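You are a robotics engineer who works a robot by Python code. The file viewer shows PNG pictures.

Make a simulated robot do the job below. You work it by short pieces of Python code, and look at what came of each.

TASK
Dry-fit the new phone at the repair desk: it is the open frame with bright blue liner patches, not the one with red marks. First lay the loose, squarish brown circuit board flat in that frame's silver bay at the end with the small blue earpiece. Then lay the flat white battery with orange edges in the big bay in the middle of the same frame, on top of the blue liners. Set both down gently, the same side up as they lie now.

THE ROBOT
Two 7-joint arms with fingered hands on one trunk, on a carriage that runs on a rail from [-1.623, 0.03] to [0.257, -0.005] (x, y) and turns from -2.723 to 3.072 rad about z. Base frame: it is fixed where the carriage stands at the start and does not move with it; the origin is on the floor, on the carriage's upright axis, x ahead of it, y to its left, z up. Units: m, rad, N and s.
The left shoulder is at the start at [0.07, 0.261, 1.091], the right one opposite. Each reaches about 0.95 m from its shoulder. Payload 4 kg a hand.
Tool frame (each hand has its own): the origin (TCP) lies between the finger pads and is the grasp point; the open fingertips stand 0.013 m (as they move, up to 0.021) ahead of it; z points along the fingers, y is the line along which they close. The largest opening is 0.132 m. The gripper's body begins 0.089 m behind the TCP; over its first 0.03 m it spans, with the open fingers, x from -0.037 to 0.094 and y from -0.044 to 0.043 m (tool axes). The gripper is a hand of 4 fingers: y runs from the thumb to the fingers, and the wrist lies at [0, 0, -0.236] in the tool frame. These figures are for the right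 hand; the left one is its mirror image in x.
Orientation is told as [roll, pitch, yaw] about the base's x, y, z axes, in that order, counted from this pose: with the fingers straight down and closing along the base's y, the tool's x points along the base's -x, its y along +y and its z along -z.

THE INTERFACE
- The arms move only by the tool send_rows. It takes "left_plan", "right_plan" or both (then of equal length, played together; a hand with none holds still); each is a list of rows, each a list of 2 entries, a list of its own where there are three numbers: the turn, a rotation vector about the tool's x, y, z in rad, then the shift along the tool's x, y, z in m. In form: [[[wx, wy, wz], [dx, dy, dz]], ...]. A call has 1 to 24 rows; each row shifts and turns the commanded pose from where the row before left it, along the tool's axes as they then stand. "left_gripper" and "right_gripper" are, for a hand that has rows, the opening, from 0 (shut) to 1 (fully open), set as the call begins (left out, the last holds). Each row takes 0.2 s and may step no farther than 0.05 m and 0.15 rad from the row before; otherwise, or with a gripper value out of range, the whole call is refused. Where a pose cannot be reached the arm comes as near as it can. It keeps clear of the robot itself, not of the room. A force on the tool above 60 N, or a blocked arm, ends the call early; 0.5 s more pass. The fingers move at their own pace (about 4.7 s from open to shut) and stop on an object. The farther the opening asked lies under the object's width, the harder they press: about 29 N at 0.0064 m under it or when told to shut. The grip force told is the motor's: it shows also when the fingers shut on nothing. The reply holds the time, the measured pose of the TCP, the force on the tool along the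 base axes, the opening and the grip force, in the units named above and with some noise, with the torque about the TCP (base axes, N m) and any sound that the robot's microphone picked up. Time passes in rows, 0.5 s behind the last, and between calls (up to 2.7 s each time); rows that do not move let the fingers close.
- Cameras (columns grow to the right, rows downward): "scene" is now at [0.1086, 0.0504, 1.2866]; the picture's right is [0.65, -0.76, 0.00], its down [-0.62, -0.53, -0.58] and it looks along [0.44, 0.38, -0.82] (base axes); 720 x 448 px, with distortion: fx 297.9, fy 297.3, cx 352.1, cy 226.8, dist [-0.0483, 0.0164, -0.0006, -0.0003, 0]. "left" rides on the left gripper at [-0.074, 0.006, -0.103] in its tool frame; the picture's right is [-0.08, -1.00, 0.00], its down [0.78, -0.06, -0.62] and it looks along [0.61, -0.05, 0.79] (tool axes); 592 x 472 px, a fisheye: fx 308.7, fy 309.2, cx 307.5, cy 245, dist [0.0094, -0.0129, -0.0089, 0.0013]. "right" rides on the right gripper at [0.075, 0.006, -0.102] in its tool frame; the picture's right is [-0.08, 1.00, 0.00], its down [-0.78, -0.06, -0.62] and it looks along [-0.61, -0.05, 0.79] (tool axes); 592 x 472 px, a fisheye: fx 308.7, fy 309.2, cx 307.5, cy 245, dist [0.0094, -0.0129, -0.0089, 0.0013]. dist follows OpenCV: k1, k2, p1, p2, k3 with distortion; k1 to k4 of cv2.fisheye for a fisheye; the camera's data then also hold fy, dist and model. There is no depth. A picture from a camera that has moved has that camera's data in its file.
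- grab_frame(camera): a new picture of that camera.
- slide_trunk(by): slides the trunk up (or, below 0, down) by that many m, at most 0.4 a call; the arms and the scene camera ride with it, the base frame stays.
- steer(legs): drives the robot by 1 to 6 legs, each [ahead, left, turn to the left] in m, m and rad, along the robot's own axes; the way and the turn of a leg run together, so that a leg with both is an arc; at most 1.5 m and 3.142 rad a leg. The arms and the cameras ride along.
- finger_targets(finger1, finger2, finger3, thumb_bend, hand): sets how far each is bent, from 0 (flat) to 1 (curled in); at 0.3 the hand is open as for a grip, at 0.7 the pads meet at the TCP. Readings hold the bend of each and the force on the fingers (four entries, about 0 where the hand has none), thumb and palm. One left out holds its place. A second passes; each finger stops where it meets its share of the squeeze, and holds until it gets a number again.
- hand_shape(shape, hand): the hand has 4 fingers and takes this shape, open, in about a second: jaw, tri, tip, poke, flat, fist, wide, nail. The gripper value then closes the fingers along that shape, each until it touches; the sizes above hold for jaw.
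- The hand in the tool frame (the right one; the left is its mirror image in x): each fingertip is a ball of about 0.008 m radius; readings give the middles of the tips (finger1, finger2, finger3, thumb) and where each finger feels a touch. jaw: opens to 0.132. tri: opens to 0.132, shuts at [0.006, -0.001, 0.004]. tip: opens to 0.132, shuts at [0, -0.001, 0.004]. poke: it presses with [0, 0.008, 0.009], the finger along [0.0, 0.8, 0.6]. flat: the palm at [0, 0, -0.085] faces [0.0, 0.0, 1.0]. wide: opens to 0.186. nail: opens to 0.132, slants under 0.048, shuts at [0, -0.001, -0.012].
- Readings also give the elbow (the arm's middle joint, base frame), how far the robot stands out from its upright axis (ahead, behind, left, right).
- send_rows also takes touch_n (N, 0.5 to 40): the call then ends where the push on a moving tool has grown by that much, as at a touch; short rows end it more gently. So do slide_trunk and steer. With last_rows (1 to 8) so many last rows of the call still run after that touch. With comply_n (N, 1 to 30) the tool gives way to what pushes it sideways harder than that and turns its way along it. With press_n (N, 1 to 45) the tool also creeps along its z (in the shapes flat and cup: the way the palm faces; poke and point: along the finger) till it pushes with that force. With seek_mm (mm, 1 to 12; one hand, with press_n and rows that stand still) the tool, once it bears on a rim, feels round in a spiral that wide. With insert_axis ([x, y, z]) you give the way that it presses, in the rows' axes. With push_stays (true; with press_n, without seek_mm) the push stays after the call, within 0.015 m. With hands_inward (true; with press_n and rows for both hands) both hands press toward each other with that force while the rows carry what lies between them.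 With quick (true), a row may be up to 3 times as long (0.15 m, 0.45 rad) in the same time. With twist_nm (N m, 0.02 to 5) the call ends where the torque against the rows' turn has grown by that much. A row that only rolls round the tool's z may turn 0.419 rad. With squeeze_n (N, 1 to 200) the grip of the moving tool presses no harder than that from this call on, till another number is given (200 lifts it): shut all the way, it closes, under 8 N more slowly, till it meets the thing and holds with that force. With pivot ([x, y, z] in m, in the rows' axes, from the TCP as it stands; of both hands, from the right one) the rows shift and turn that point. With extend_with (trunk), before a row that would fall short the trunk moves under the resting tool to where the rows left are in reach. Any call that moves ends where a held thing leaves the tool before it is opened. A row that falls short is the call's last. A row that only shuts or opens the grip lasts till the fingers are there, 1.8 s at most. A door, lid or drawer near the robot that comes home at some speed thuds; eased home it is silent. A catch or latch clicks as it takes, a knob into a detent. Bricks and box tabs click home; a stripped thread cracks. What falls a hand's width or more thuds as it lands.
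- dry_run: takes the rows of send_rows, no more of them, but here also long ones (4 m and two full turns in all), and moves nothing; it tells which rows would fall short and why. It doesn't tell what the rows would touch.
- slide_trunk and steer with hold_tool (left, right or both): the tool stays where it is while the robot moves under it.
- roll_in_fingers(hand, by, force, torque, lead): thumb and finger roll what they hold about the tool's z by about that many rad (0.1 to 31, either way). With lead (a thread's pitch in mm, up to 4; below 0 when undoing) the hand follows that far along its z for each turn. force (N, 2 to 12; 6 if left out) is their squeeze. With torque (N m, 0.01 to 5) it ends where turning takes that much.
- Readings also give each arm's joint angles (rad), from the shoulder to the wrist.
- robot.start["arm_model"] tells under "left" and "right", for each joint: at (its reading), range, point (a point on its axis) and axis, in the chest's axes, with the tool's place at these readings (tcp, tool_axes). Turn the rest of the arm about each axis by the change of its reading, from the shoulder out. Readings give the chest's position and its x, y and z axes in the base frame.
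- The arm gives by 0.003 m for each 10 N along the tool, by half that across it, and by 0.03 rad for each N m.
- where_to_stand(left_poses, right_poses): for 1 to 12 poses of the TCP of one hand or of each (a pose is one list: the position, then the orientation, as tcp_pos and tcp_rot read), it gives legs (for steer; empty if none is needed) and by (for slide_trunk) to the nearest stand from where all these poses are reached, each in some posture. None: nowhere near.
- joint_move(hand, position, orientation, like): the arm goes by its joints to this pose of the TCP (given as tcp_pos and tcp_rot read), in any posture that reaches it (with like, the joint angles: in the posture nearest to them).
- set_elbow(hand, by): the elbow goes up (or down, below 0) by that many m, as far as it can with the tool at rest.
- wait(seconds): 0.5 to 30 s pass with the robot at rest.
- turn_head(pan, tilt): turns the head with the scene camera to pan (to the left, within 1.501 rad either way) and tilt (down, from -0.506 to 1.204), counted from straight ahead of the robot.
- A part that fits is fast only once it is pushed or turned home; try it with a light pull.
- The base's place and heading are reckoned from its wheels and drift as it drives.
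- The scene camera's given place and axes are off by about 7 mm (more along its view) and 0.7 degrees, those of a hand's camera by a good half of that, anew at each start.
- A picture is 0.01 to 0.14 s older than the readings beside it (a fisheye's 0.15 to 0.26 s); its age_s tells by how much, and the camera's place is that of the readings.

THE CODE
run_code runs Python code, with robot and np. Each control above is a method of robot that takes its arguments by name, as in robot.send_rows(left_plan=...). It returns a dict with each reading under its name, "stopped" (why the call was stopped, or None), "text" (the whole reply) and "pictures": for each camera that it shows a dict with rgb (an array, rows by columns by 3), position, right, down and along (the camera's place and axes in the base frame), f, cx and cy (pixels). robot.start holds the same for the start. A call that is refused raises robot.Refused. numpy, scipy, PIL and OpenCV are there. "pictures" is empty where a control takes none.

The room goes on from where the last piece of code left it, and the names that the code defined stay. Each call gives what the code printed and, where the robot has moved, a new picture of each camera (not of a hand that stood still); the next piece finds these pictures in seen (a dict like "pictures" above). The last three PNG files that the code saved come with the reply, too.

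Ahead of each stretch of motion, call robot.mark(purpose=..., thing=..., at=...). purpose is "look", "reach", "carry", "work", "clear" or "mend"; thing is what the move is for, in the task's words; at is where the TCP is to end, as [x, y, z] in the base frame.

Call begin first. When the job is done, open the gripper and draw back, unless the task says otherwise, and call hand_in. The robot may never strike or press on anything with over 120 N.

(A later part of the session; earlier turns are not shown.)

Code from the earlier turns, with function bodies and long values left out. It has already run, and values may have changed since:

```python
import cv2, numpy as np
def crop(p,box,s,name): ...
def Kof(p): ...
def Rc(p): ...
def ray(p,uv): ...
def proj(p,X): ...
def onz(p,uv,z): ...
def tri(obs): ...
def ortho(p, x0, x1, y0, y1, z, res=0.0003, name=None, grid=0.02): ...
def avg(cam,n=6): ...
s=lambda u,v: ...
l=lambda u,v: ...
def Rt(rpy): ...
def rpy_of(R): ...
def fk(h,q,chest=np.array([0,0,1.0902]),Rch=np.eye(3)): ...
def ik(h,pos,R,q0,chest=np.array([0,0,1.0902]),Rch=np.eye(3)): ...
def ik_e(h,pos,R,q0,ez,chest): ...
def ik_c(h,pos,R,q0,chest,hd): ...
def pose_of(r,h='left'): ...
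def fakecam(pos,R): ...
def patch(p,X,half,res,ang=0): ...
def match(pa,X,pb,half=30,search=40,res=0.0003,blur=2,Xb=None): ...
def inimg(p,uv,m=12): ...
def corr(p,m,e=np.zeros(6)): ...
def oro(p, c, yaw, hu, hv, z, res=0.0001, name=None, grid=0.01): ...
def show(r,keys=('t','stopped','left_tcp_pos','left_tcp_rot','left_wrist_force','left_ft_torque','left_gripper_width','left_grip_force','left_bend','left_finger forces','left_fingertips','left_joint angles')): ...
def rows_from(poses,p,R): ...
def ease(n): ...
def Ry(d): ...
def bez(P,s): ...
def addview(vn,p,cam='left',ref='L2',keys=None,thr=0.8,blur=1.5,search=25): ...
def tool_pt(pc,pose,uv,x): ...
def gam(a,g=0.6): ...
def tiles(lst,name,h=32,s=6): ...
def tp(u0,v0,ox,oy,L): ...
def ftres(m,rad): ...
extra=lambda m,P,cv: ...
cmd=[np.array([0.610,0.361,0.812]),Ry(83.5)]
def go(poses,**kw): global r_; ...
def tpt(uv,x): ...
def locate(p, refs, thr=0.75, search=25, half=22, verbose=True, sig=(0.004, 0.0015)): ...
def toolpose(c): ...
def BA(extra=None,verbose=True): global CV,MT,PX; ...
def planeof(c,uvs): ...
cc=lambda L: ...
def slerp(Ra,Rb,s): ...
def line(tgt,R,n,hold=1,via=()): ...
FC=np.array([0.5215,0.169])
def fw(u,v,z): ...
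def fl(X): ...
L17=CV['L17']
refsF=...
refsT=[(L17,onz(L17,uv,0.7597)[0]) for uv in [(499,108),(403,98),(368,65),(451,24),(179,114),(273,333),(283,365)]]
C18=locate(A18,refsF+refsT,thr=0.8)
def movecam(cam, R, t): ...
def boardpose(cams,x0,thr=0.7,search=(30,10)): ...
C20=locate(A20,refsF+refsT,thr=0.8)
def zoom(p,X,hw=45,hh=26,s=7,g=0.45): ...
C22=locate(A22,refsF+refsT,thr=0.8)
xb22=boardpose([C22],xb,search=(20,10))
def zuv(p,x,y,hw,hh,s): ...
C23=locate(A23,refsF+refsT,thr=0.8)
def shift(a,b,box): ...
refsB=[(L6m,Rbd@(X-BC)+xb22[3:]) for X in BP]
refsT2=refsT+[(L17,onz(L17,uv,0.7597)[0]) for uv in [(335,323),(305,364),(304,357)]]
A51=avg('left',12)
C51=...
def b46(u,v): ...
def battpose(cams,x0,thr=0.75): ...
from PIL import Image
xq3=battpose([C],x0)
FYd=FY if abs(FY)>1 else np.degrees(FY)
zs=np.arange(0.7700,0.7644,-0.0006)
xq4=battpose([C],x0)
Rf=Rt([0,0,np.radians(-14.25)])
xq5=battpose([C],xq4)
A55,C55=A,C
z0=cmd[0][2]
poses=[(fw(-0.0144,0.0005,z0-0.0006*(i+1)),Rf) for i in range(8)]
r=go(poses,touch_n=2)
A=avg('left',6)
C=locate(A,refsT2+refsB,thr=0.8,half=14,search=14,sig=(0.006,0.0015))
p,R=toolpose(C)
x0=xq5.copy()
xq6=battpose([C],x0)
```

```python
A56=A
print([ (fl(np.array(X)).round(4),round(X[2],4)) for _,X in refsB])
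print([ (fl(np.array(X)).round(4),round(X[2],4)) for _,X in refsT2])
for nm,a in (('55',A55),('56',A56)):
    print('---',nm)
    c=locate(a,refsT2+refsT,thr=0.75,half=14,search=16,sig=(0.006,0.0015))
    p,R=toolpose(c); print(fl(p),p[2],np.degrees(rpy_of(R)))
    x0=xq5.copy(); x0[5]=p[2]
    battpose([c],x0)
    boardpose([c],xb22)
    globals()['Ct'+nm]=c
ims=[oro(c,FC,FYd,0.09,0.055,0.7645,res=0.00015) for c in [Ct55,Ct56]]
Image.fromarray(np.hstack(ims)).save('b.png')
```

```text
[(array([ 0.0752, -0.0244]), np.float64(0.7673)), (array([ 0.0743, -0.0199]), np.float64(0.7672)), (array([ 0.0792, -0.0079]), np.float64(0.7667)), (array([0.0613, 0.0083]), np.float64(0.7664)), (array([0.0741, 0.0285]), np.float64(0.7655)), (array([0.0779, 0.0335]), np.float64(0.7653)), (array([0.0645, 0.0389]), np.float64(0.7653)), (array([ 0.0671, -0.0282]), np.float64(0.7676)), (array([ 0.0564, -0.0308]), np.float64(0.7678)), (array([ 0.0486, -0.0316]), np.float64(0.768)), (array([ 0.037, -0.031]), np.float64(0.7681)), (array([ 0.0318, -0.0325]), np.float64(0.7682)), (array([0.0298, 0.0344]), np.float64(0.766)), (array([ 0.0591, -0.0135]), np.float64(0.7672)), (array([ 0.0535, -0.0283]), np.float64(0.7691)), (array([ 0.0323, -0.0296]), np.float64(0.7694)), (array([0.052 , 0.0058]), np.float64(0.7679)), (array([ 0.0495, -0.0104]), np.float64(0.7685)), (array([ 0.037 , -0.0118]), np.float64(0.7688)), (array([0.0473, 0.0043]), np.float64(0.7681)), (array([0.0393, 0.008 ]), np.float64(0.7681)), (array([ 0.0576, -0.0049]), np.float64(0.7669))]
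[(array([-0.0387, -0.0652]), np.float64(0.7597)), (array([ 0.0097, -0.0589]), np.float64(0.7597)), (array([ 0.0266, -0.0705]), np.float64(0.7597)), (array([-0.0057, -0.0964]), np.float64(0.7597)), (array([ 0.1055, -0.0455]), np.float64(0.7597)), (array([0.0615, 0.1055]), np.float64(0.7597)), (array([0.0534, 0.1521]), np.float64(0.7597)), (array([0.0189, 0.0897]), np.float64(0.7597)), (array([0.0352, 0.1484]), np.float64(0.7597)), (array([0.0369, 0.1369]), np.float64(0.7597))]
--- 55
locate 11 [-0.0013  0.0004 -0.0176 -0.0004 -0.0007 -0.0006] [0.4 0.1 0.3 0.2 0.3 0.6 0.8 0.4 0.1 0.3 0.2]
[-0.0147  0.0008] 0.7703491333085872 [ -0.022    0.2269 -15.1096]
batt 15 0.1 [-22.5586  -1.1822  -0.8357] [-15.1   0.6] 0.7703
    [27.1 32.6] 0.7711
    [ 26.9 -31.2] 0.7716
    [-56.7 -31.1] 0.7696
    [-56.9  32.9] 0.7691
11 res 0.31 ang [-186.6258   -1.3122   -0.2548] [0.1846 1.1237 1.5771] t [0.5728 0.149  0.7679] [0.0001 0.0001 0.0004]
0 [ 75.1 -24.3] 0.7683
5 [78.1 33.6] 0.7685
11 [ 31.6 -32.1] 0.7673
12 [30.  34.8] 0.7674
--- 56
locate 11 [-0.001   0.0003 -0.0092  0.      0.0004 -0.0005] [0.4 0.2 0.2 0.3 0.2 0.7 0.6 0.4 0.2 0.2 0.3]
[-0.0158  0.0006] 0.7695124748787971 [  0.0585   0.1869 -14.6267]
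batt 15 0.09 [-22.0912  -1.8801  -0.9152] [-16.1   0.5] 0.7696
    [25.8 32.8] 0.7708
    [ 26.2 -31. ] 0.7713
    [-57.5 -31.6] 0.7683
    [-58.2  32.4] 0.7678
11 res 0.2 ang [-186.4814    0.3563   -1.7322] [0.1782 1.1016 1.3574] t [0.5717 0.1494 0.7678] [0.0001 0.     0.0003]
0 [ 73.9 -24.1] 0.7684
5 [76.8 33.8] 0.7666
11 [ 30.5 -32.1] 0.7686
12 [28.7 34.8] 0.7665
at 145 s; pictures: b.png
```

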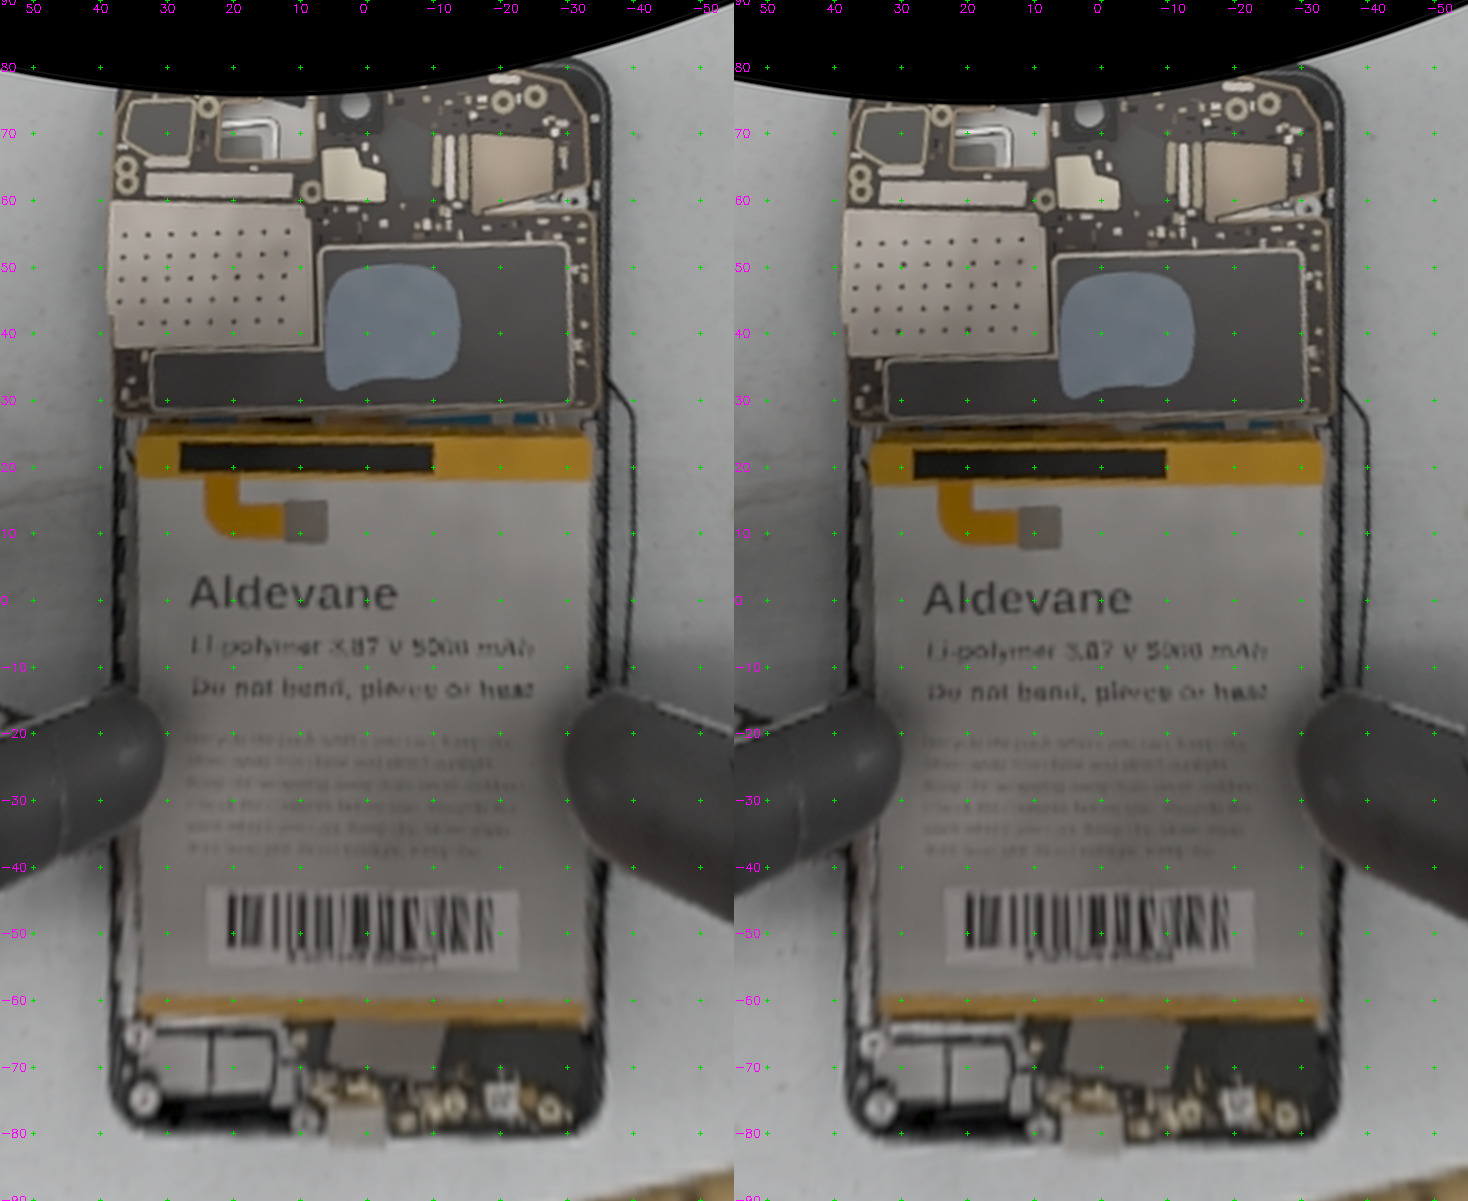

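```python
allp={k:v for k,v in globals().items() if isinstance(v,dict) and 'rgb' in v and 'position' in v}
for k,v in allp.items():
    d=np.linalg.norm(np.array(v['position'])-fw(0.025,0,0.765))
    if d<0.3: print(k,fl(np.array(v['position'])).round(3),round(v['position'][2],3),round(d,3),v['rgb'].shape)
CF=refsF[0][0]
ims=[oro(c,fw(0.022,0,0)[:2],FYd,0.016,0.045,0.7645,res=0.00007,grid=0.005) for c in [CF,C22,C51,Ct56]]
Image.fromarray(np.vstack(ims)).save('b.png')
```

```text
c [0.062 0.004] 0.872 0.114 (472, 592, 3)
A2 [0.115 0.126] 0.943 0.236 (472, 592, 3)
a [0.058 0.006] 0.872 0.112 (472, 592, 3)
A5 [0.033 0.283] 0.863 0.299 (472, 592, 3)
A7 [0.032 0.282] 0.862 0.298 (472, 592, 3)
A9 [0.03 0.28] 0.868 0.299 (472, 592, 3)
A10 [0.028 0.279] 0.871 0.299 (472, 592, 3)
A11 [0.023 0.279] 0.868 0.298 (472, 592, 3)
A12 [0.029 0.28 ] 0.868 0.299 (472, 592, 3)
A13 [0.031 0.281] 0.861 0.297 (472, 592, 3)
A14 [0.031 0.281] 0.861 0.297 (472, 592, 3)
A17 [ 0.055 -0.076] 0.888 0.147 (472, 592, 3)
A18 [ 0.056 -0.073] 0.873 0.134 (472, 592, 3)
L17 [ 0.051 -0.079] 0.889 0.149 (472, 592, 3)
C18 [ 0.052 -0.077] 0.873 0.136 (472, 592, 3)
A19 [ 0.056 -0.073] 0.867 0.129 (472, 592, 3)
C19 [ 0.053 -0.076] 0.867 0.13 (472, 592, 3)
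A20 [ 0.056 -0.073] 0.867 0.129 (472, 592, 3)
C20 [ 0.053 -0.076] 0.867 0.13 (472, 592, 3)
A21 [ 0.061 -0.073] 0.867 0.13 (472, 592, 3)
C21 [ 0.056 -0.076] 0.867 0.131 (472, 592, 3)
A22 [ 0.063 -0.074] 0.866 0.131 (472, 592, 3)
C22 [ 0.059 -0.077] 0.867 0.132 (472, 592, 3)
C22f [ 0.058 -0.077] 0.867 0.132 (472, 592, 3)
A23 [ 0.133 -0.004] 0.974 0.235 (472, 592, 3)
C23 [ 0.135 -0.008] 0.974 0.236 (472, 592, 3)
A51 [0.058 0.007] 0.885 0.125 (472, 592, 3)
L6m [ 0.062 -0.073] 0.876 0.138 (472, 592, 3)
C51 [0.063 0.004] 0.886 0.126 (472, 592, 3)
A [0.058 0.006] 0.872 0.112 (472, 592, 3)
C [0.065 0.003] 0.872 0.114 (472, 592, 3)
pr [ 0.062 -0.073] 0.876 0.138 (472, 592, 3)
A55 [0.059 0.007] 0.873 0.113 (472, 592, 3)
C55 [0.063 0.003] 0.873 0.115 (472, 592, 3)
A56 [0.058 0.006] 0.872 0.112 (472, 592, 3)
Ct55 [0.063 0.003] 0.873 0.115 (472, 592, 3)
Ct56 [0.062 0.004] 0.872 0.114 (472, 592, 3)
at 145 s; pictures: b.png
```

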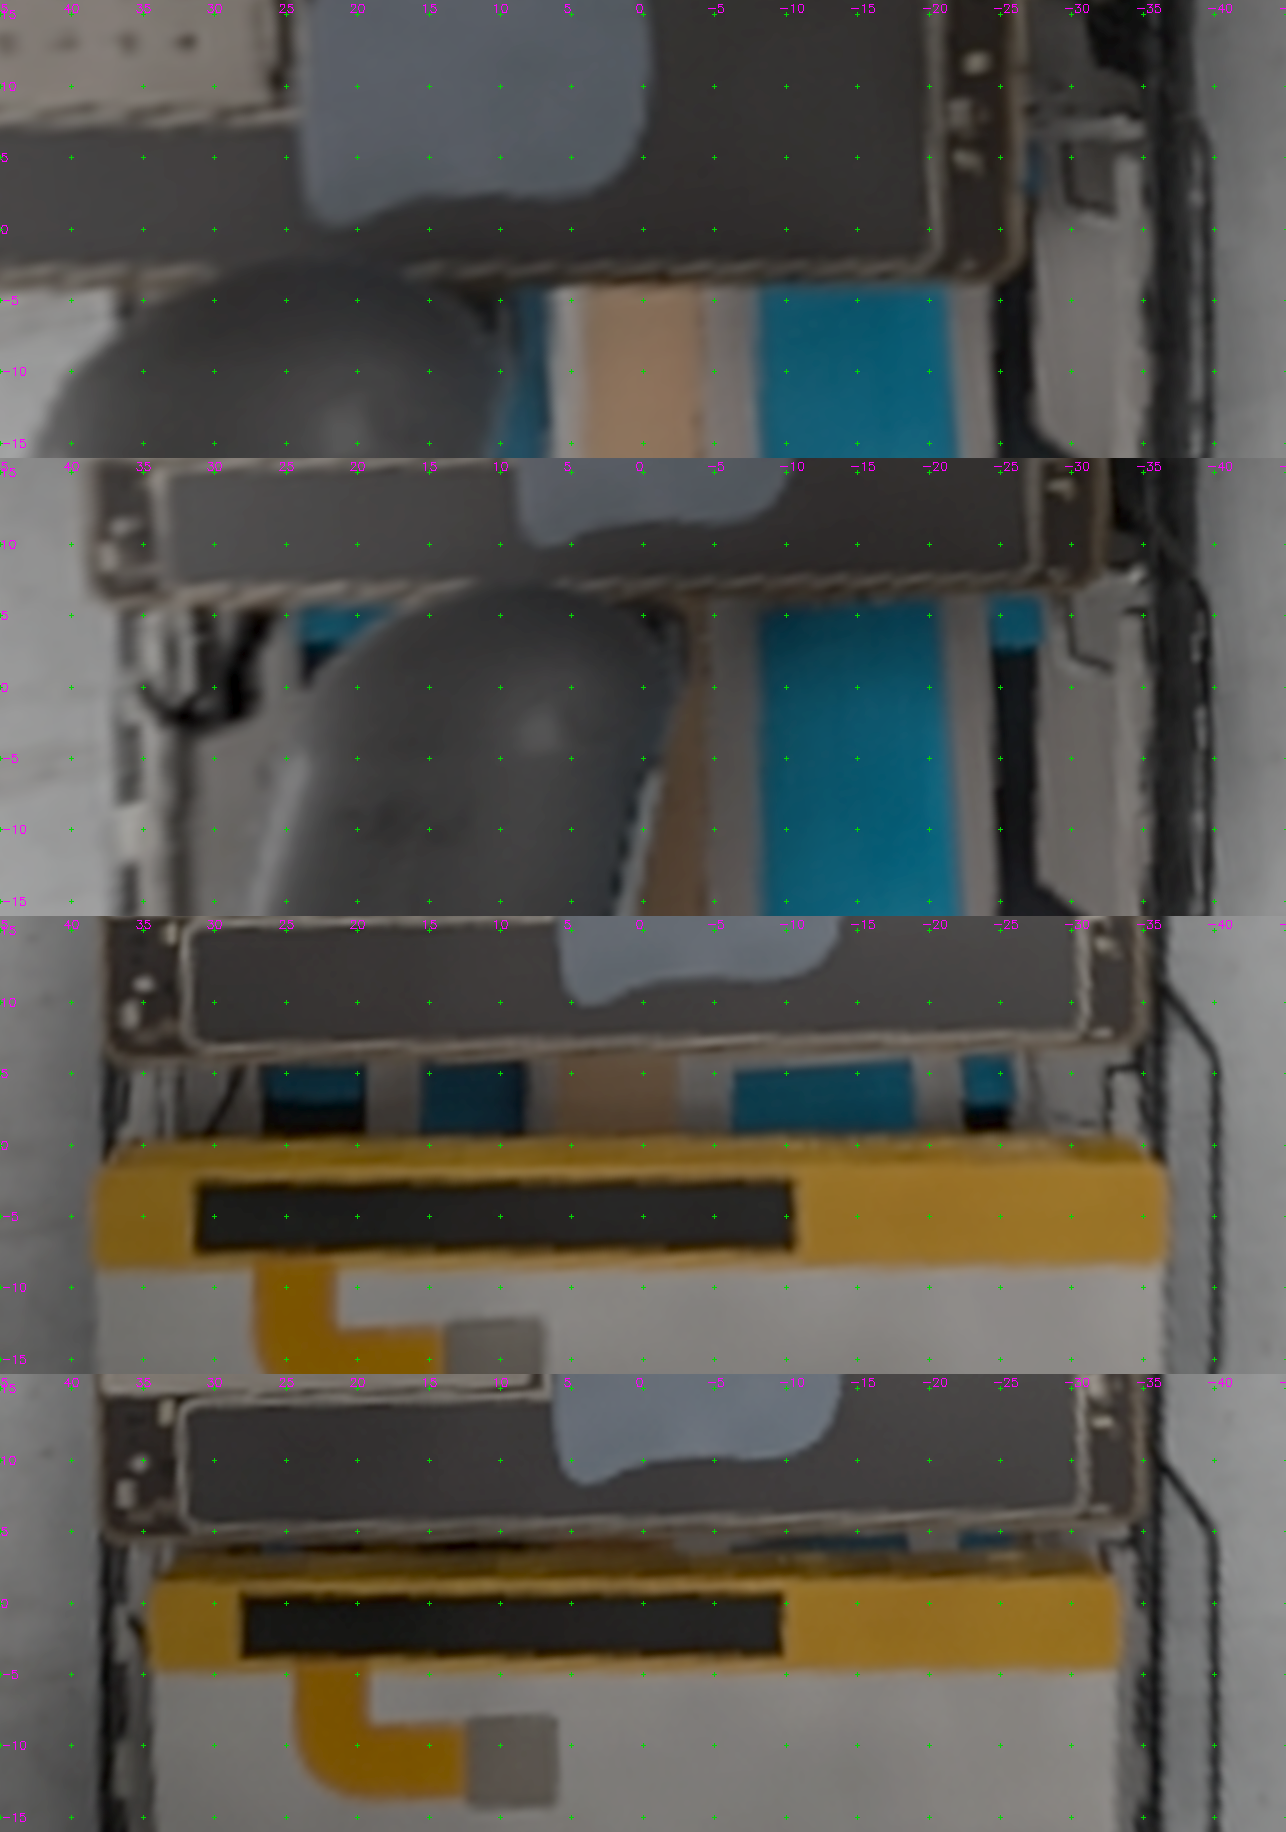

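```python
def zoom(c,u,v,hu=0.012,hv=0.010,z=0.7645,res=0.00004,g=0.002):
    im=oro(c,fw(u,v,0)[:2],FYd,hu,hv,z,res=res,grid=None).astype(float)
    im=np.clip((im-30)/(170-30),0,1); im=(255*im).astype(np.uint8).copy()
    for uu in np.arange(np.ceil((u-hu)/g),np.floor((u+hu)/g)+1)*g:
        r=int(round((u+hu-uu)/res)); cv2.putText(im,'%d'%round(uu*1000),(0,r+4),0,0.4,(255,0,255),1)
        for vv in np.arange(np.ceil((v-hv)/g),np.floor((v+hv)/g)+1)*g:
            cc=int(round((v+hv-vv)/res)); cv2.circle(im,(cc,r),1,(0,220,0),-1); cv2.putText(im,'%d'%round(vv*1000),(cc-12,12),0,0.4,(255,0,255),1)
    return im
ims=[zoom(c,0.026,-0.032) for c in [L17,C18,C22,C23,C51,Ct55]]
Image.fromarray(np.vstack([np.hstack(ims[:3]),np.hstack(ims[3:])])).save('b.png')
ims=[zoom(c,0.026,0.032) for c in [C18,C20,C22,C23,C51,Ct55]]
Image.fromarray(np.vstack([np.hstack(ims[:3]),np.hstack(ims[3:])])).save('c.png')
```

```text
at 145 s; pictures: b.png, c.png
```

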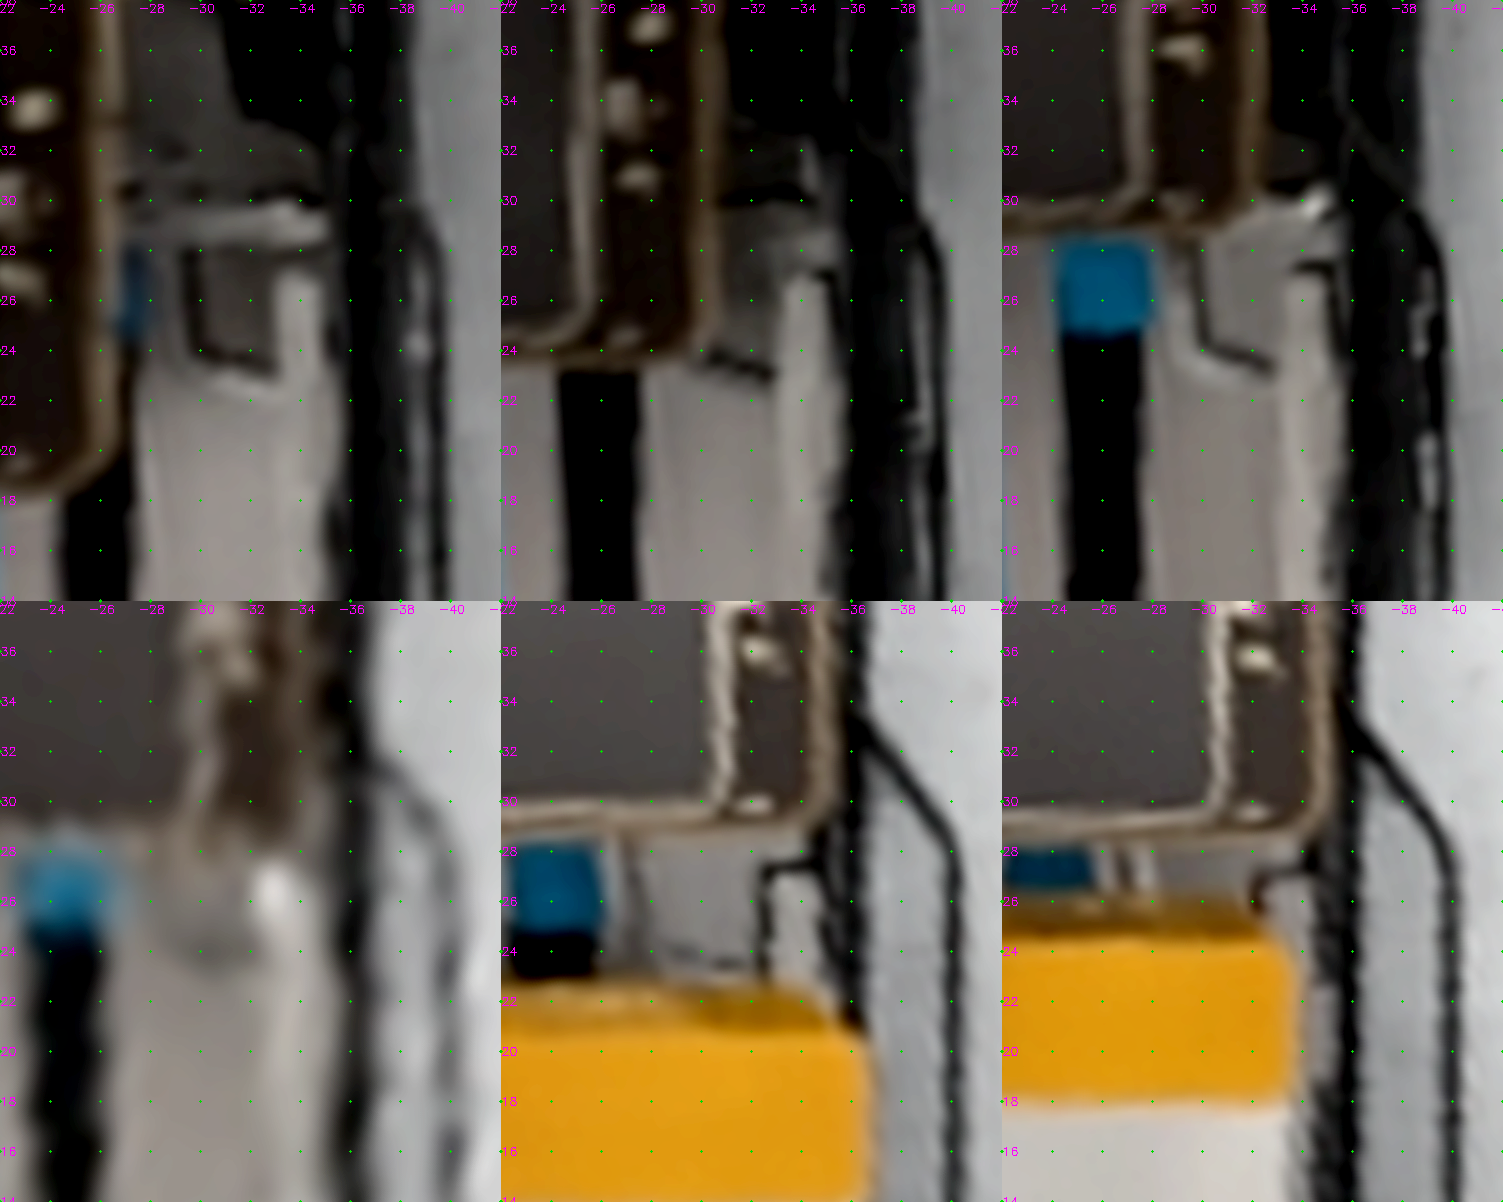

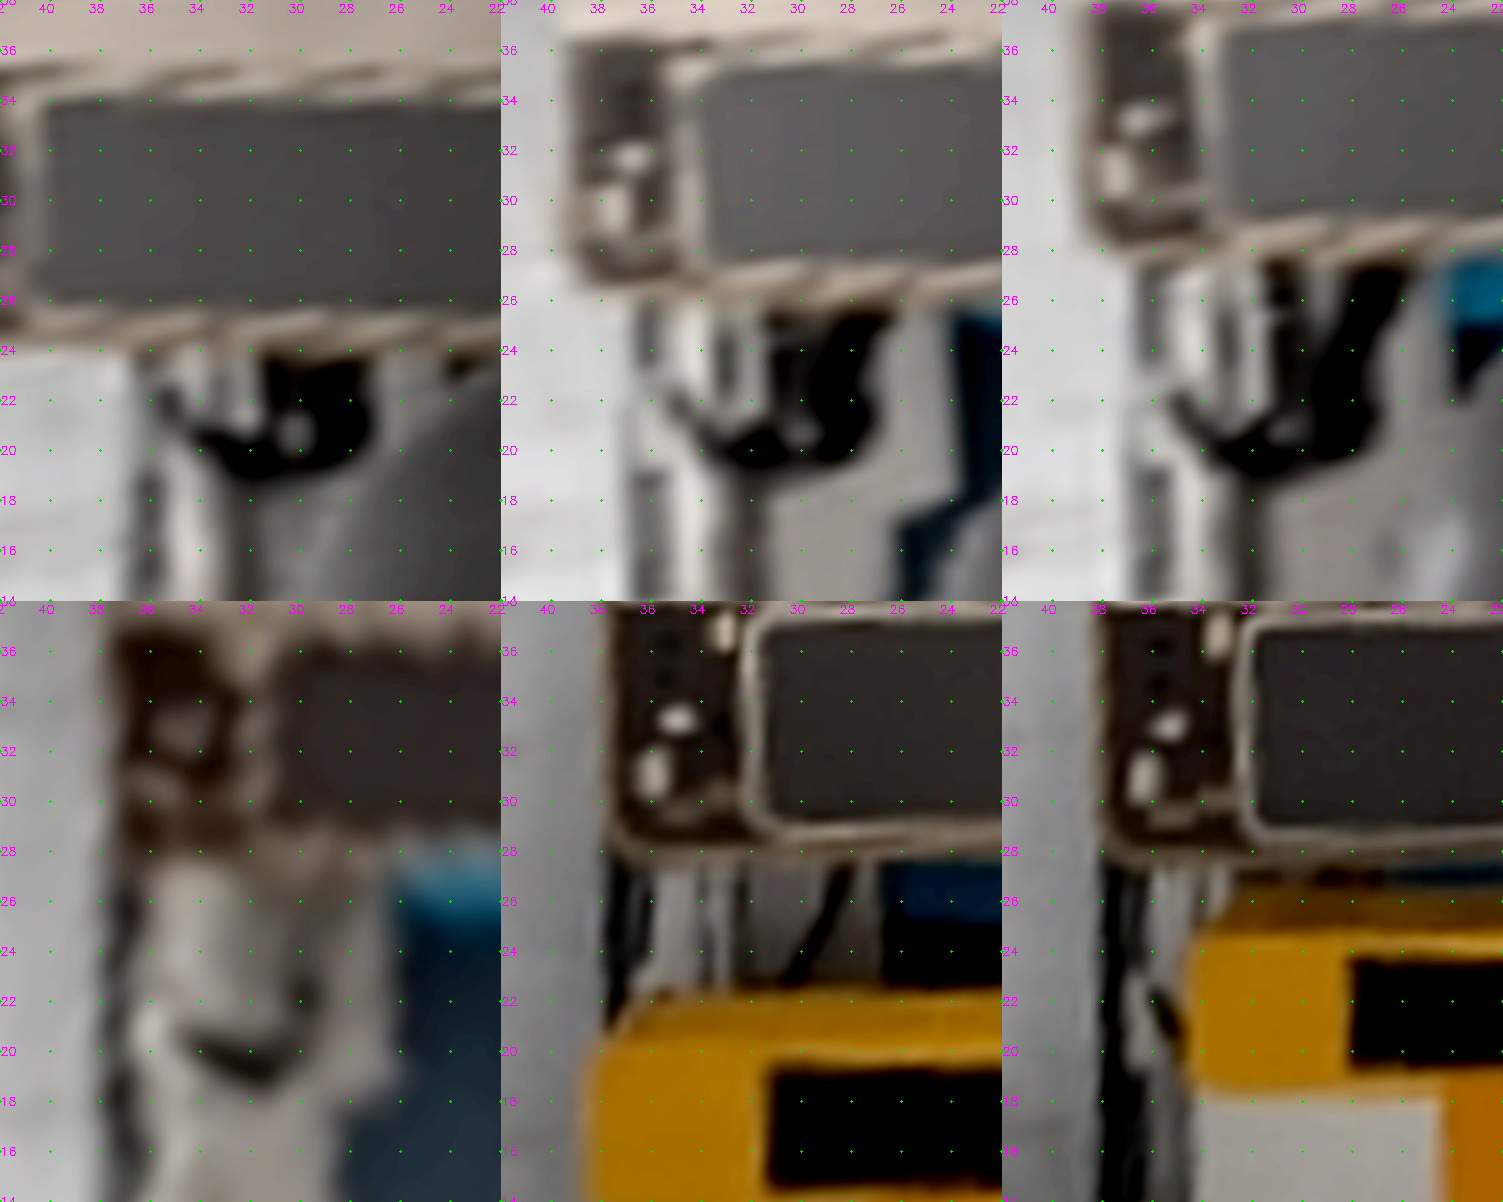

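```python
def mv(ca,cb,u,v,z,half=18,res=0.00015):
    X=fw(u/1000,v/1000,z)
    a=cv2.GaussianBlur(patch(ca,X,half,res),(0,0),0.8); b=cv2.GaussianBlur(patch(cb,X,half+16,res),(0,0),0.8)
    m=cv2.matchTemplate(b,a,cv2.TM_CCOEFF_NORMED); _,val,_,(j,i)=cv2.minMaxLoc(m)
    if not(0<i<32 and 0<j<32): return None
    di=0.5*(m[i-1,j]-m[i+1,j])/(m[i-1,j]-2*m[i,j]+m[i+1,j]); dj=0.5*(m[i,j-1]-m[i,j+1])/(m[i,j-1]-2*m[i,j]+m[i,j+1])
    Y=np.array([X[0]-(i+di-16)*res,X[1]-(j+dj-16)*res,z])
    return ((fl(Y)-fl(X))*1000).round(2),round(val,2)
Ct51=locate(A51,refsT2+refsT,thr=0.75,half=14,search=16,sig=(0.006,0.0015))
pts={'f screwL':(-75,33,0.7645),'f screwR':(-76,-27,0.7645),'f usb':(-76,-12,0.7645),'f hole':(70,17,0.763),'f corner':(79,-34,0.7645),'f lead':(29,-39,0.7655),'f wallend':(27,-33.5,0.7645),
     'b blob':(33,3,0.7685),'b blob2':(48,-10,0.7685),'b rings':(75,-23,0.7675),'b 8':(64,35,0.766),'b ring':(61,8,0.7665),'b cornerL':(33,34,0.766)}
for k,(u,v,z) in pts.items(): print(k,mv(Ct51,Ct55,u,v,z),mv(Ct55,Ct56,u,v,z))
r=robot.wait(seconds=1.0); show(r)
```

```text
locate 12 [ 0.0038 -0.0011 -0.0111  0.0008 -0.0004 -0.0002] [0.2 0.2 0.1 0.1 0.1 0.3 0.7 0.2 0.2 0.1 0.1 0.1]
f screwL (array([-0.97,  0.63]), 0.42) (array([-1.45, -0.3 ]), 0.98)
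f screwR (array([-1.24,  1.18]), 0.38) (array([-0.89, -0.31]), 0.95)
f usb (array([-0.99, -0.16]), 0.55) (array([-1.19, -0.35]), 0.94)
f hole (array([-0.26,  0.28]), 0.95) (array([-1.25,  0.04]), 0.99)
f corner (array([-0.24,  0.25]), 1.0) (array([-1.04,  0.19]), 1.0)
f lead (array([-0.29,  0.29]), 0.98) (array([-0.95,  0.04]), 0.98)
f wallend (array([-0.24,  0.22]), 0.75) (array([-1.01, -0.04]), 0.96)
b blob (array([-0.3 ,  0.38]), 0.98) (array([-1.18, -0.09]), 0.99)
b blob2 (array([-0.42,  0.26]), 0.99) (array([-1.14,  0.02]), 1.0)
b rings (array([-0.23,  0.28]), 0.98) (array([-1.12,  0.06]), 0.99)
b 8 (array([-0.28,  0.33]), 0.97) (array([-1.29,  0.02]), 0.98)
b ring (array([-0.29,  0.35]), 0.99) (array([-1.2, -0. ]), 0.99)
b cornerL (array([-0.3 ,  0.37]), 0.97) (array([-1.27, -0.06]), 0.98)
t 146.1
stopped None
left_tcp_pos [0.5071, 0.1732, 0.7698]
left_tcp_rot [0.0, 0.002, -0.246]
left_wrist_force [-0.3, 0.9, -0.2]
left_ft_torque [0.0, 0.0, 0.02]
left_gripper_width 0.1144
left_grip_force 5.2
left_bend [0.13, 0.56, 0.13, 0.42]
left_finger forces [0.0, 5.5, 0.1, 0.1, 5.6, 0.1]
left_fingertips [[-0.0229, 0.0919, -0.004], [-0.0005, 0.0335, -0.0056], [0.023, 0.0921, -0.0031], [0.0001, -0.036, -0.0086]]
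left_joint angles [1.466, 0.785, -1.719, 2.161, -1.756, 1.431, -0.421]
>> left_mean force: [-0.23, 0.23, 0.44]
>> left_touch: [-, [0.0006, 0.0319, 0.002], -, [0.001, -0.0328, 0.0007]]
>> stops so far: 1, the hardest at 62 N
at 146 s; pictures: scene
```

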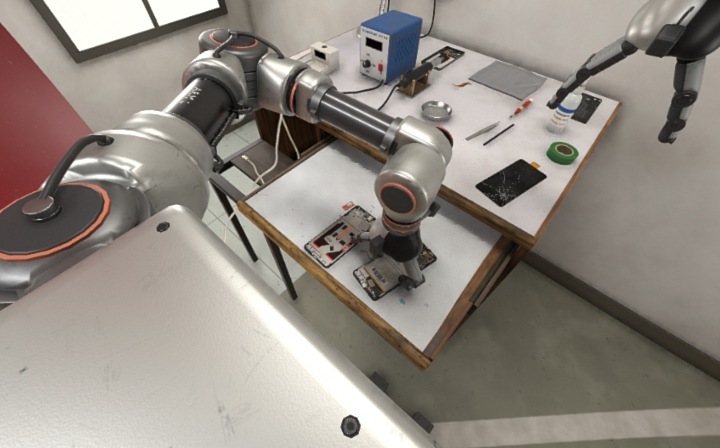

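```python
A57=avg('left',20)
Ct57=locate(A57,refsT2+refsT,thr=0.75,half=14,search=16,sig=(0.006,0.0015))
p,R=toolpose(Ct57); print(fl(p),p[2],np.degrees(rpy_of(R)))
xq7=battpose([Ct57],xq6)
def zoom2(c,u,v,hu,hv,z=0.7655,res=0.00003,lo=10,hi=130):
    im=oro(c,fw(u,v,0)[:2],FYd,hu,hv,z,res=res,grid=None).astype(float)
    return (255*np.clip((im-lo)/(hi-lo),0,1)).astype(np.uint8)
Image.fromarray(np.vstack([zoom2(Ct55,0.026,0.020,0.008,0.02),zoom2(Ct57,0.0248,0.020,0.008,0.02)])).save('b.png')
im=A57['rgb'][270:330,215:375].astype(float); im=(255*(im/255)**0.6).astype(np.uint8)
Image.fromarray(im).resize((1440,540),Image.LANCZOS).save('c.png')
```

```text
locate 11 [ 0.0004  0.0007 -0.0091 -0.0002  0.0003 -0.0007] [0.4 0.1 0.3 0.2 0.1 0.3 0.4 0.4 0.1 0.3 0.2]
[-0.0149  0.0002] 0.7697344579506386 [  0.0062   0.2587 -14.6472]
batt 15 0.06 [-22.0987  -1.7831  -0.9743] [-15.3   0.1] 0.7697
    [26.7 32.4] 0.7709
    [ 27.  -31.4] 0.7714
    [-56.7 -32. ] 0.7686
    [-57.4  32. ] 0.768
at 146 s; pictures: b.png, c.png
```

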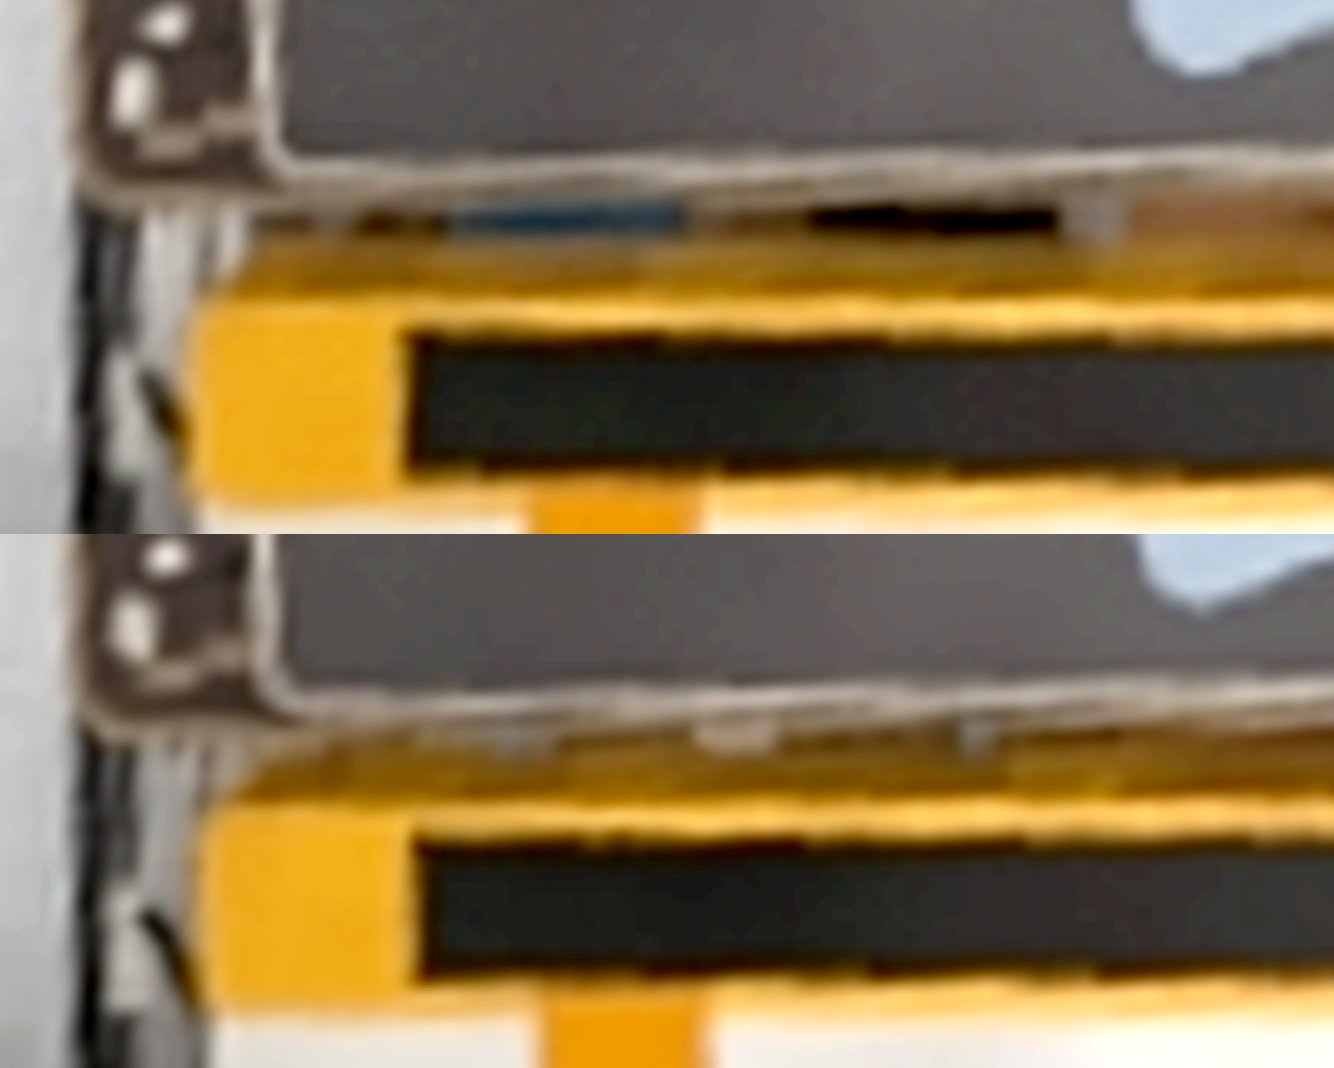

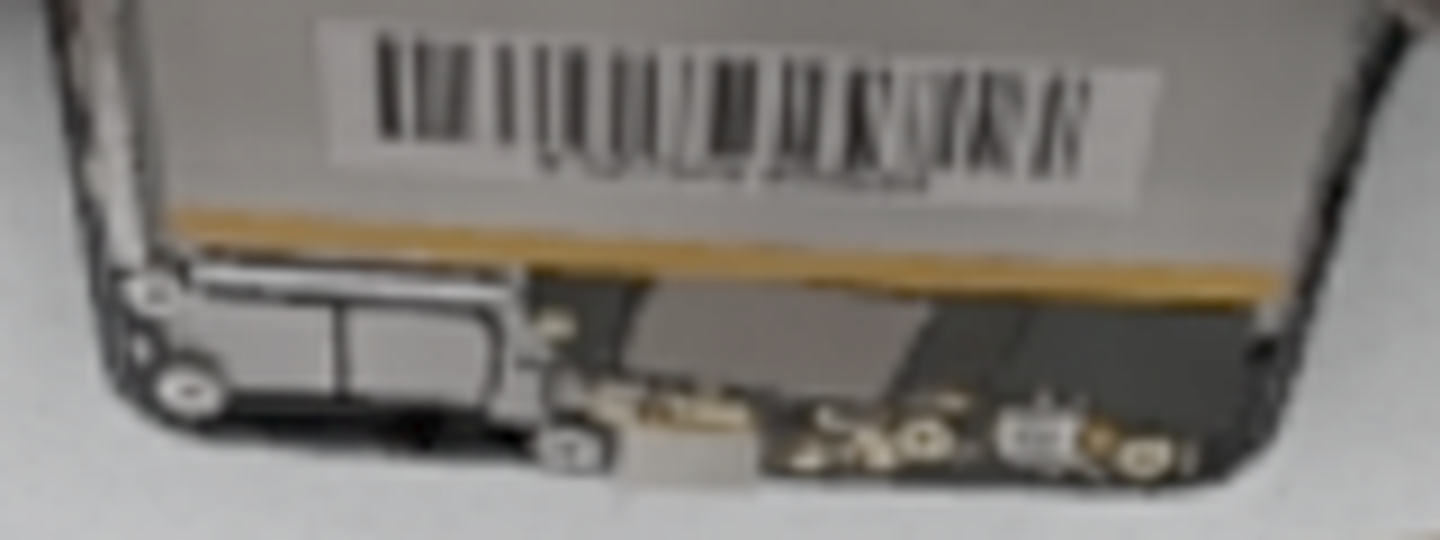

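```python
for k,(u,v,z) in pts.items(): print(k,mv(Ct56,Ct57,u-1.2,v,z))
Image.fromarray(np.vstack([zoom2(Ct55,0.026,0.0,0.008,0.04,res=0.00005),zoom2(Ct56,0.026,0.0,0.008,0.04,res=0.00005),zoom2(Ct57,0.026,0.0,0.008,0.04,res=0.00005)])).save('b.png')
```

```text
f screwL (array([0.07, 0.05]), 0.97)
f screwR (array([-0.29,  0.02]), 0.92)
f usb (array([-0.1 ,  0.01]), 0.91)
f hole (array([0.11, 0.1 ]), 0.95)
f corner (array([0.14, 0.03]), 1.0)
f lead (array([ 0.2 , -0.01]), 0.98)
f wallend (array([ 0.53, -0.02]), 0.9)
b blob (array([0.11, 0.04]), 0.99)
b blob2 (array([0.14, 0.05]), 1.0)
b rings (array([0.12, 0.03]), 0.98)
b 8 (array([0.13, 0.04]), 0.99)
b ring (array([0.14, 0.06]), 0.99)
b cornerL (array([0.09, 0.04]), 0.98)
at 146 s; pictures: b.png
```

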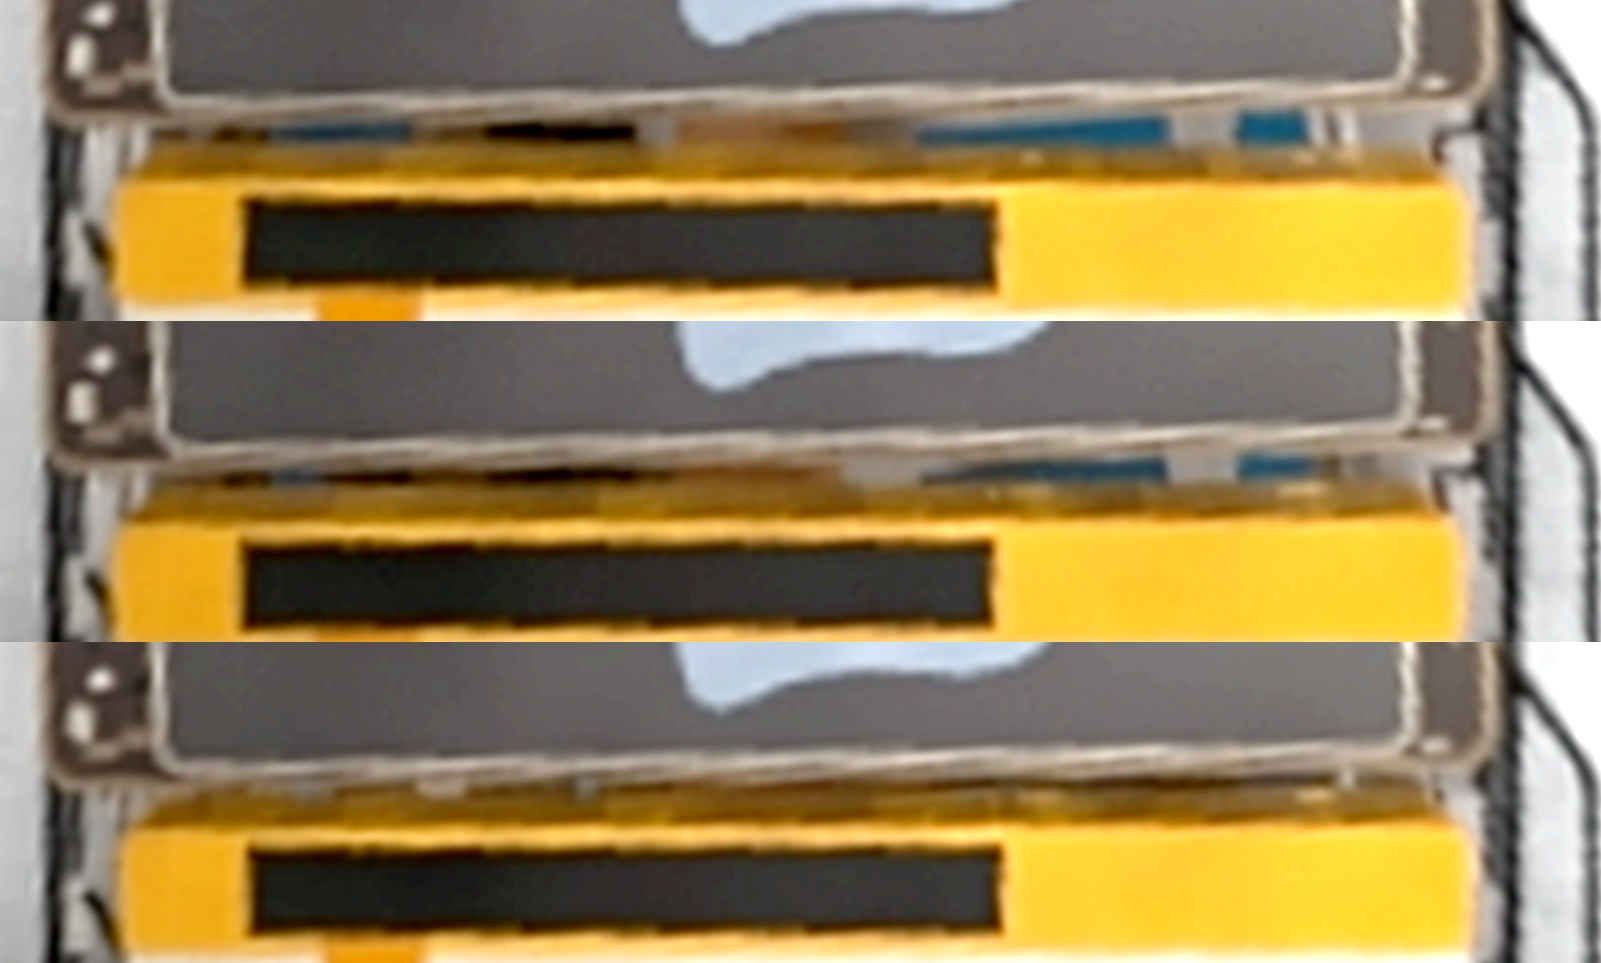

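```python
im=oro(Ct57,fw(0.0,0.09,0)[:2],FYd,0.09,0.07,0.765,res=0.0002).copy()
im2=oro(Ct51,fw(0.0,0.09,0)[:2],FYd,0.09,0.07,0.765,res=0.0002).copy()
im3=oro(C23,fw(0.0,0.09,0)[:2],FYd,0.09,0.07,0.765,res=0.0002).copy()
p,R=toolpose(Ct57)
for I in (im,im2,im3):
  for t,col in (([-0.023,0.092,-0.004],(255,0,0)),([0.023,0.092,-0.003],(255,0,0)),([-0.023,0.080,0.003],(0,0,255)),([0.023,0.080,0.003],(0,0,255))):
    W=p+R@np.array(t); u,v=fl(W)
    cv2.circle(I,(int((0.16-v)/0.0002),int((0.09-u)/0.0002)),40,col,1)
Image.fromarray(np.hstack([im,im3])).save('b.png')
```

```text
at 146 s; pictures: b.png
```

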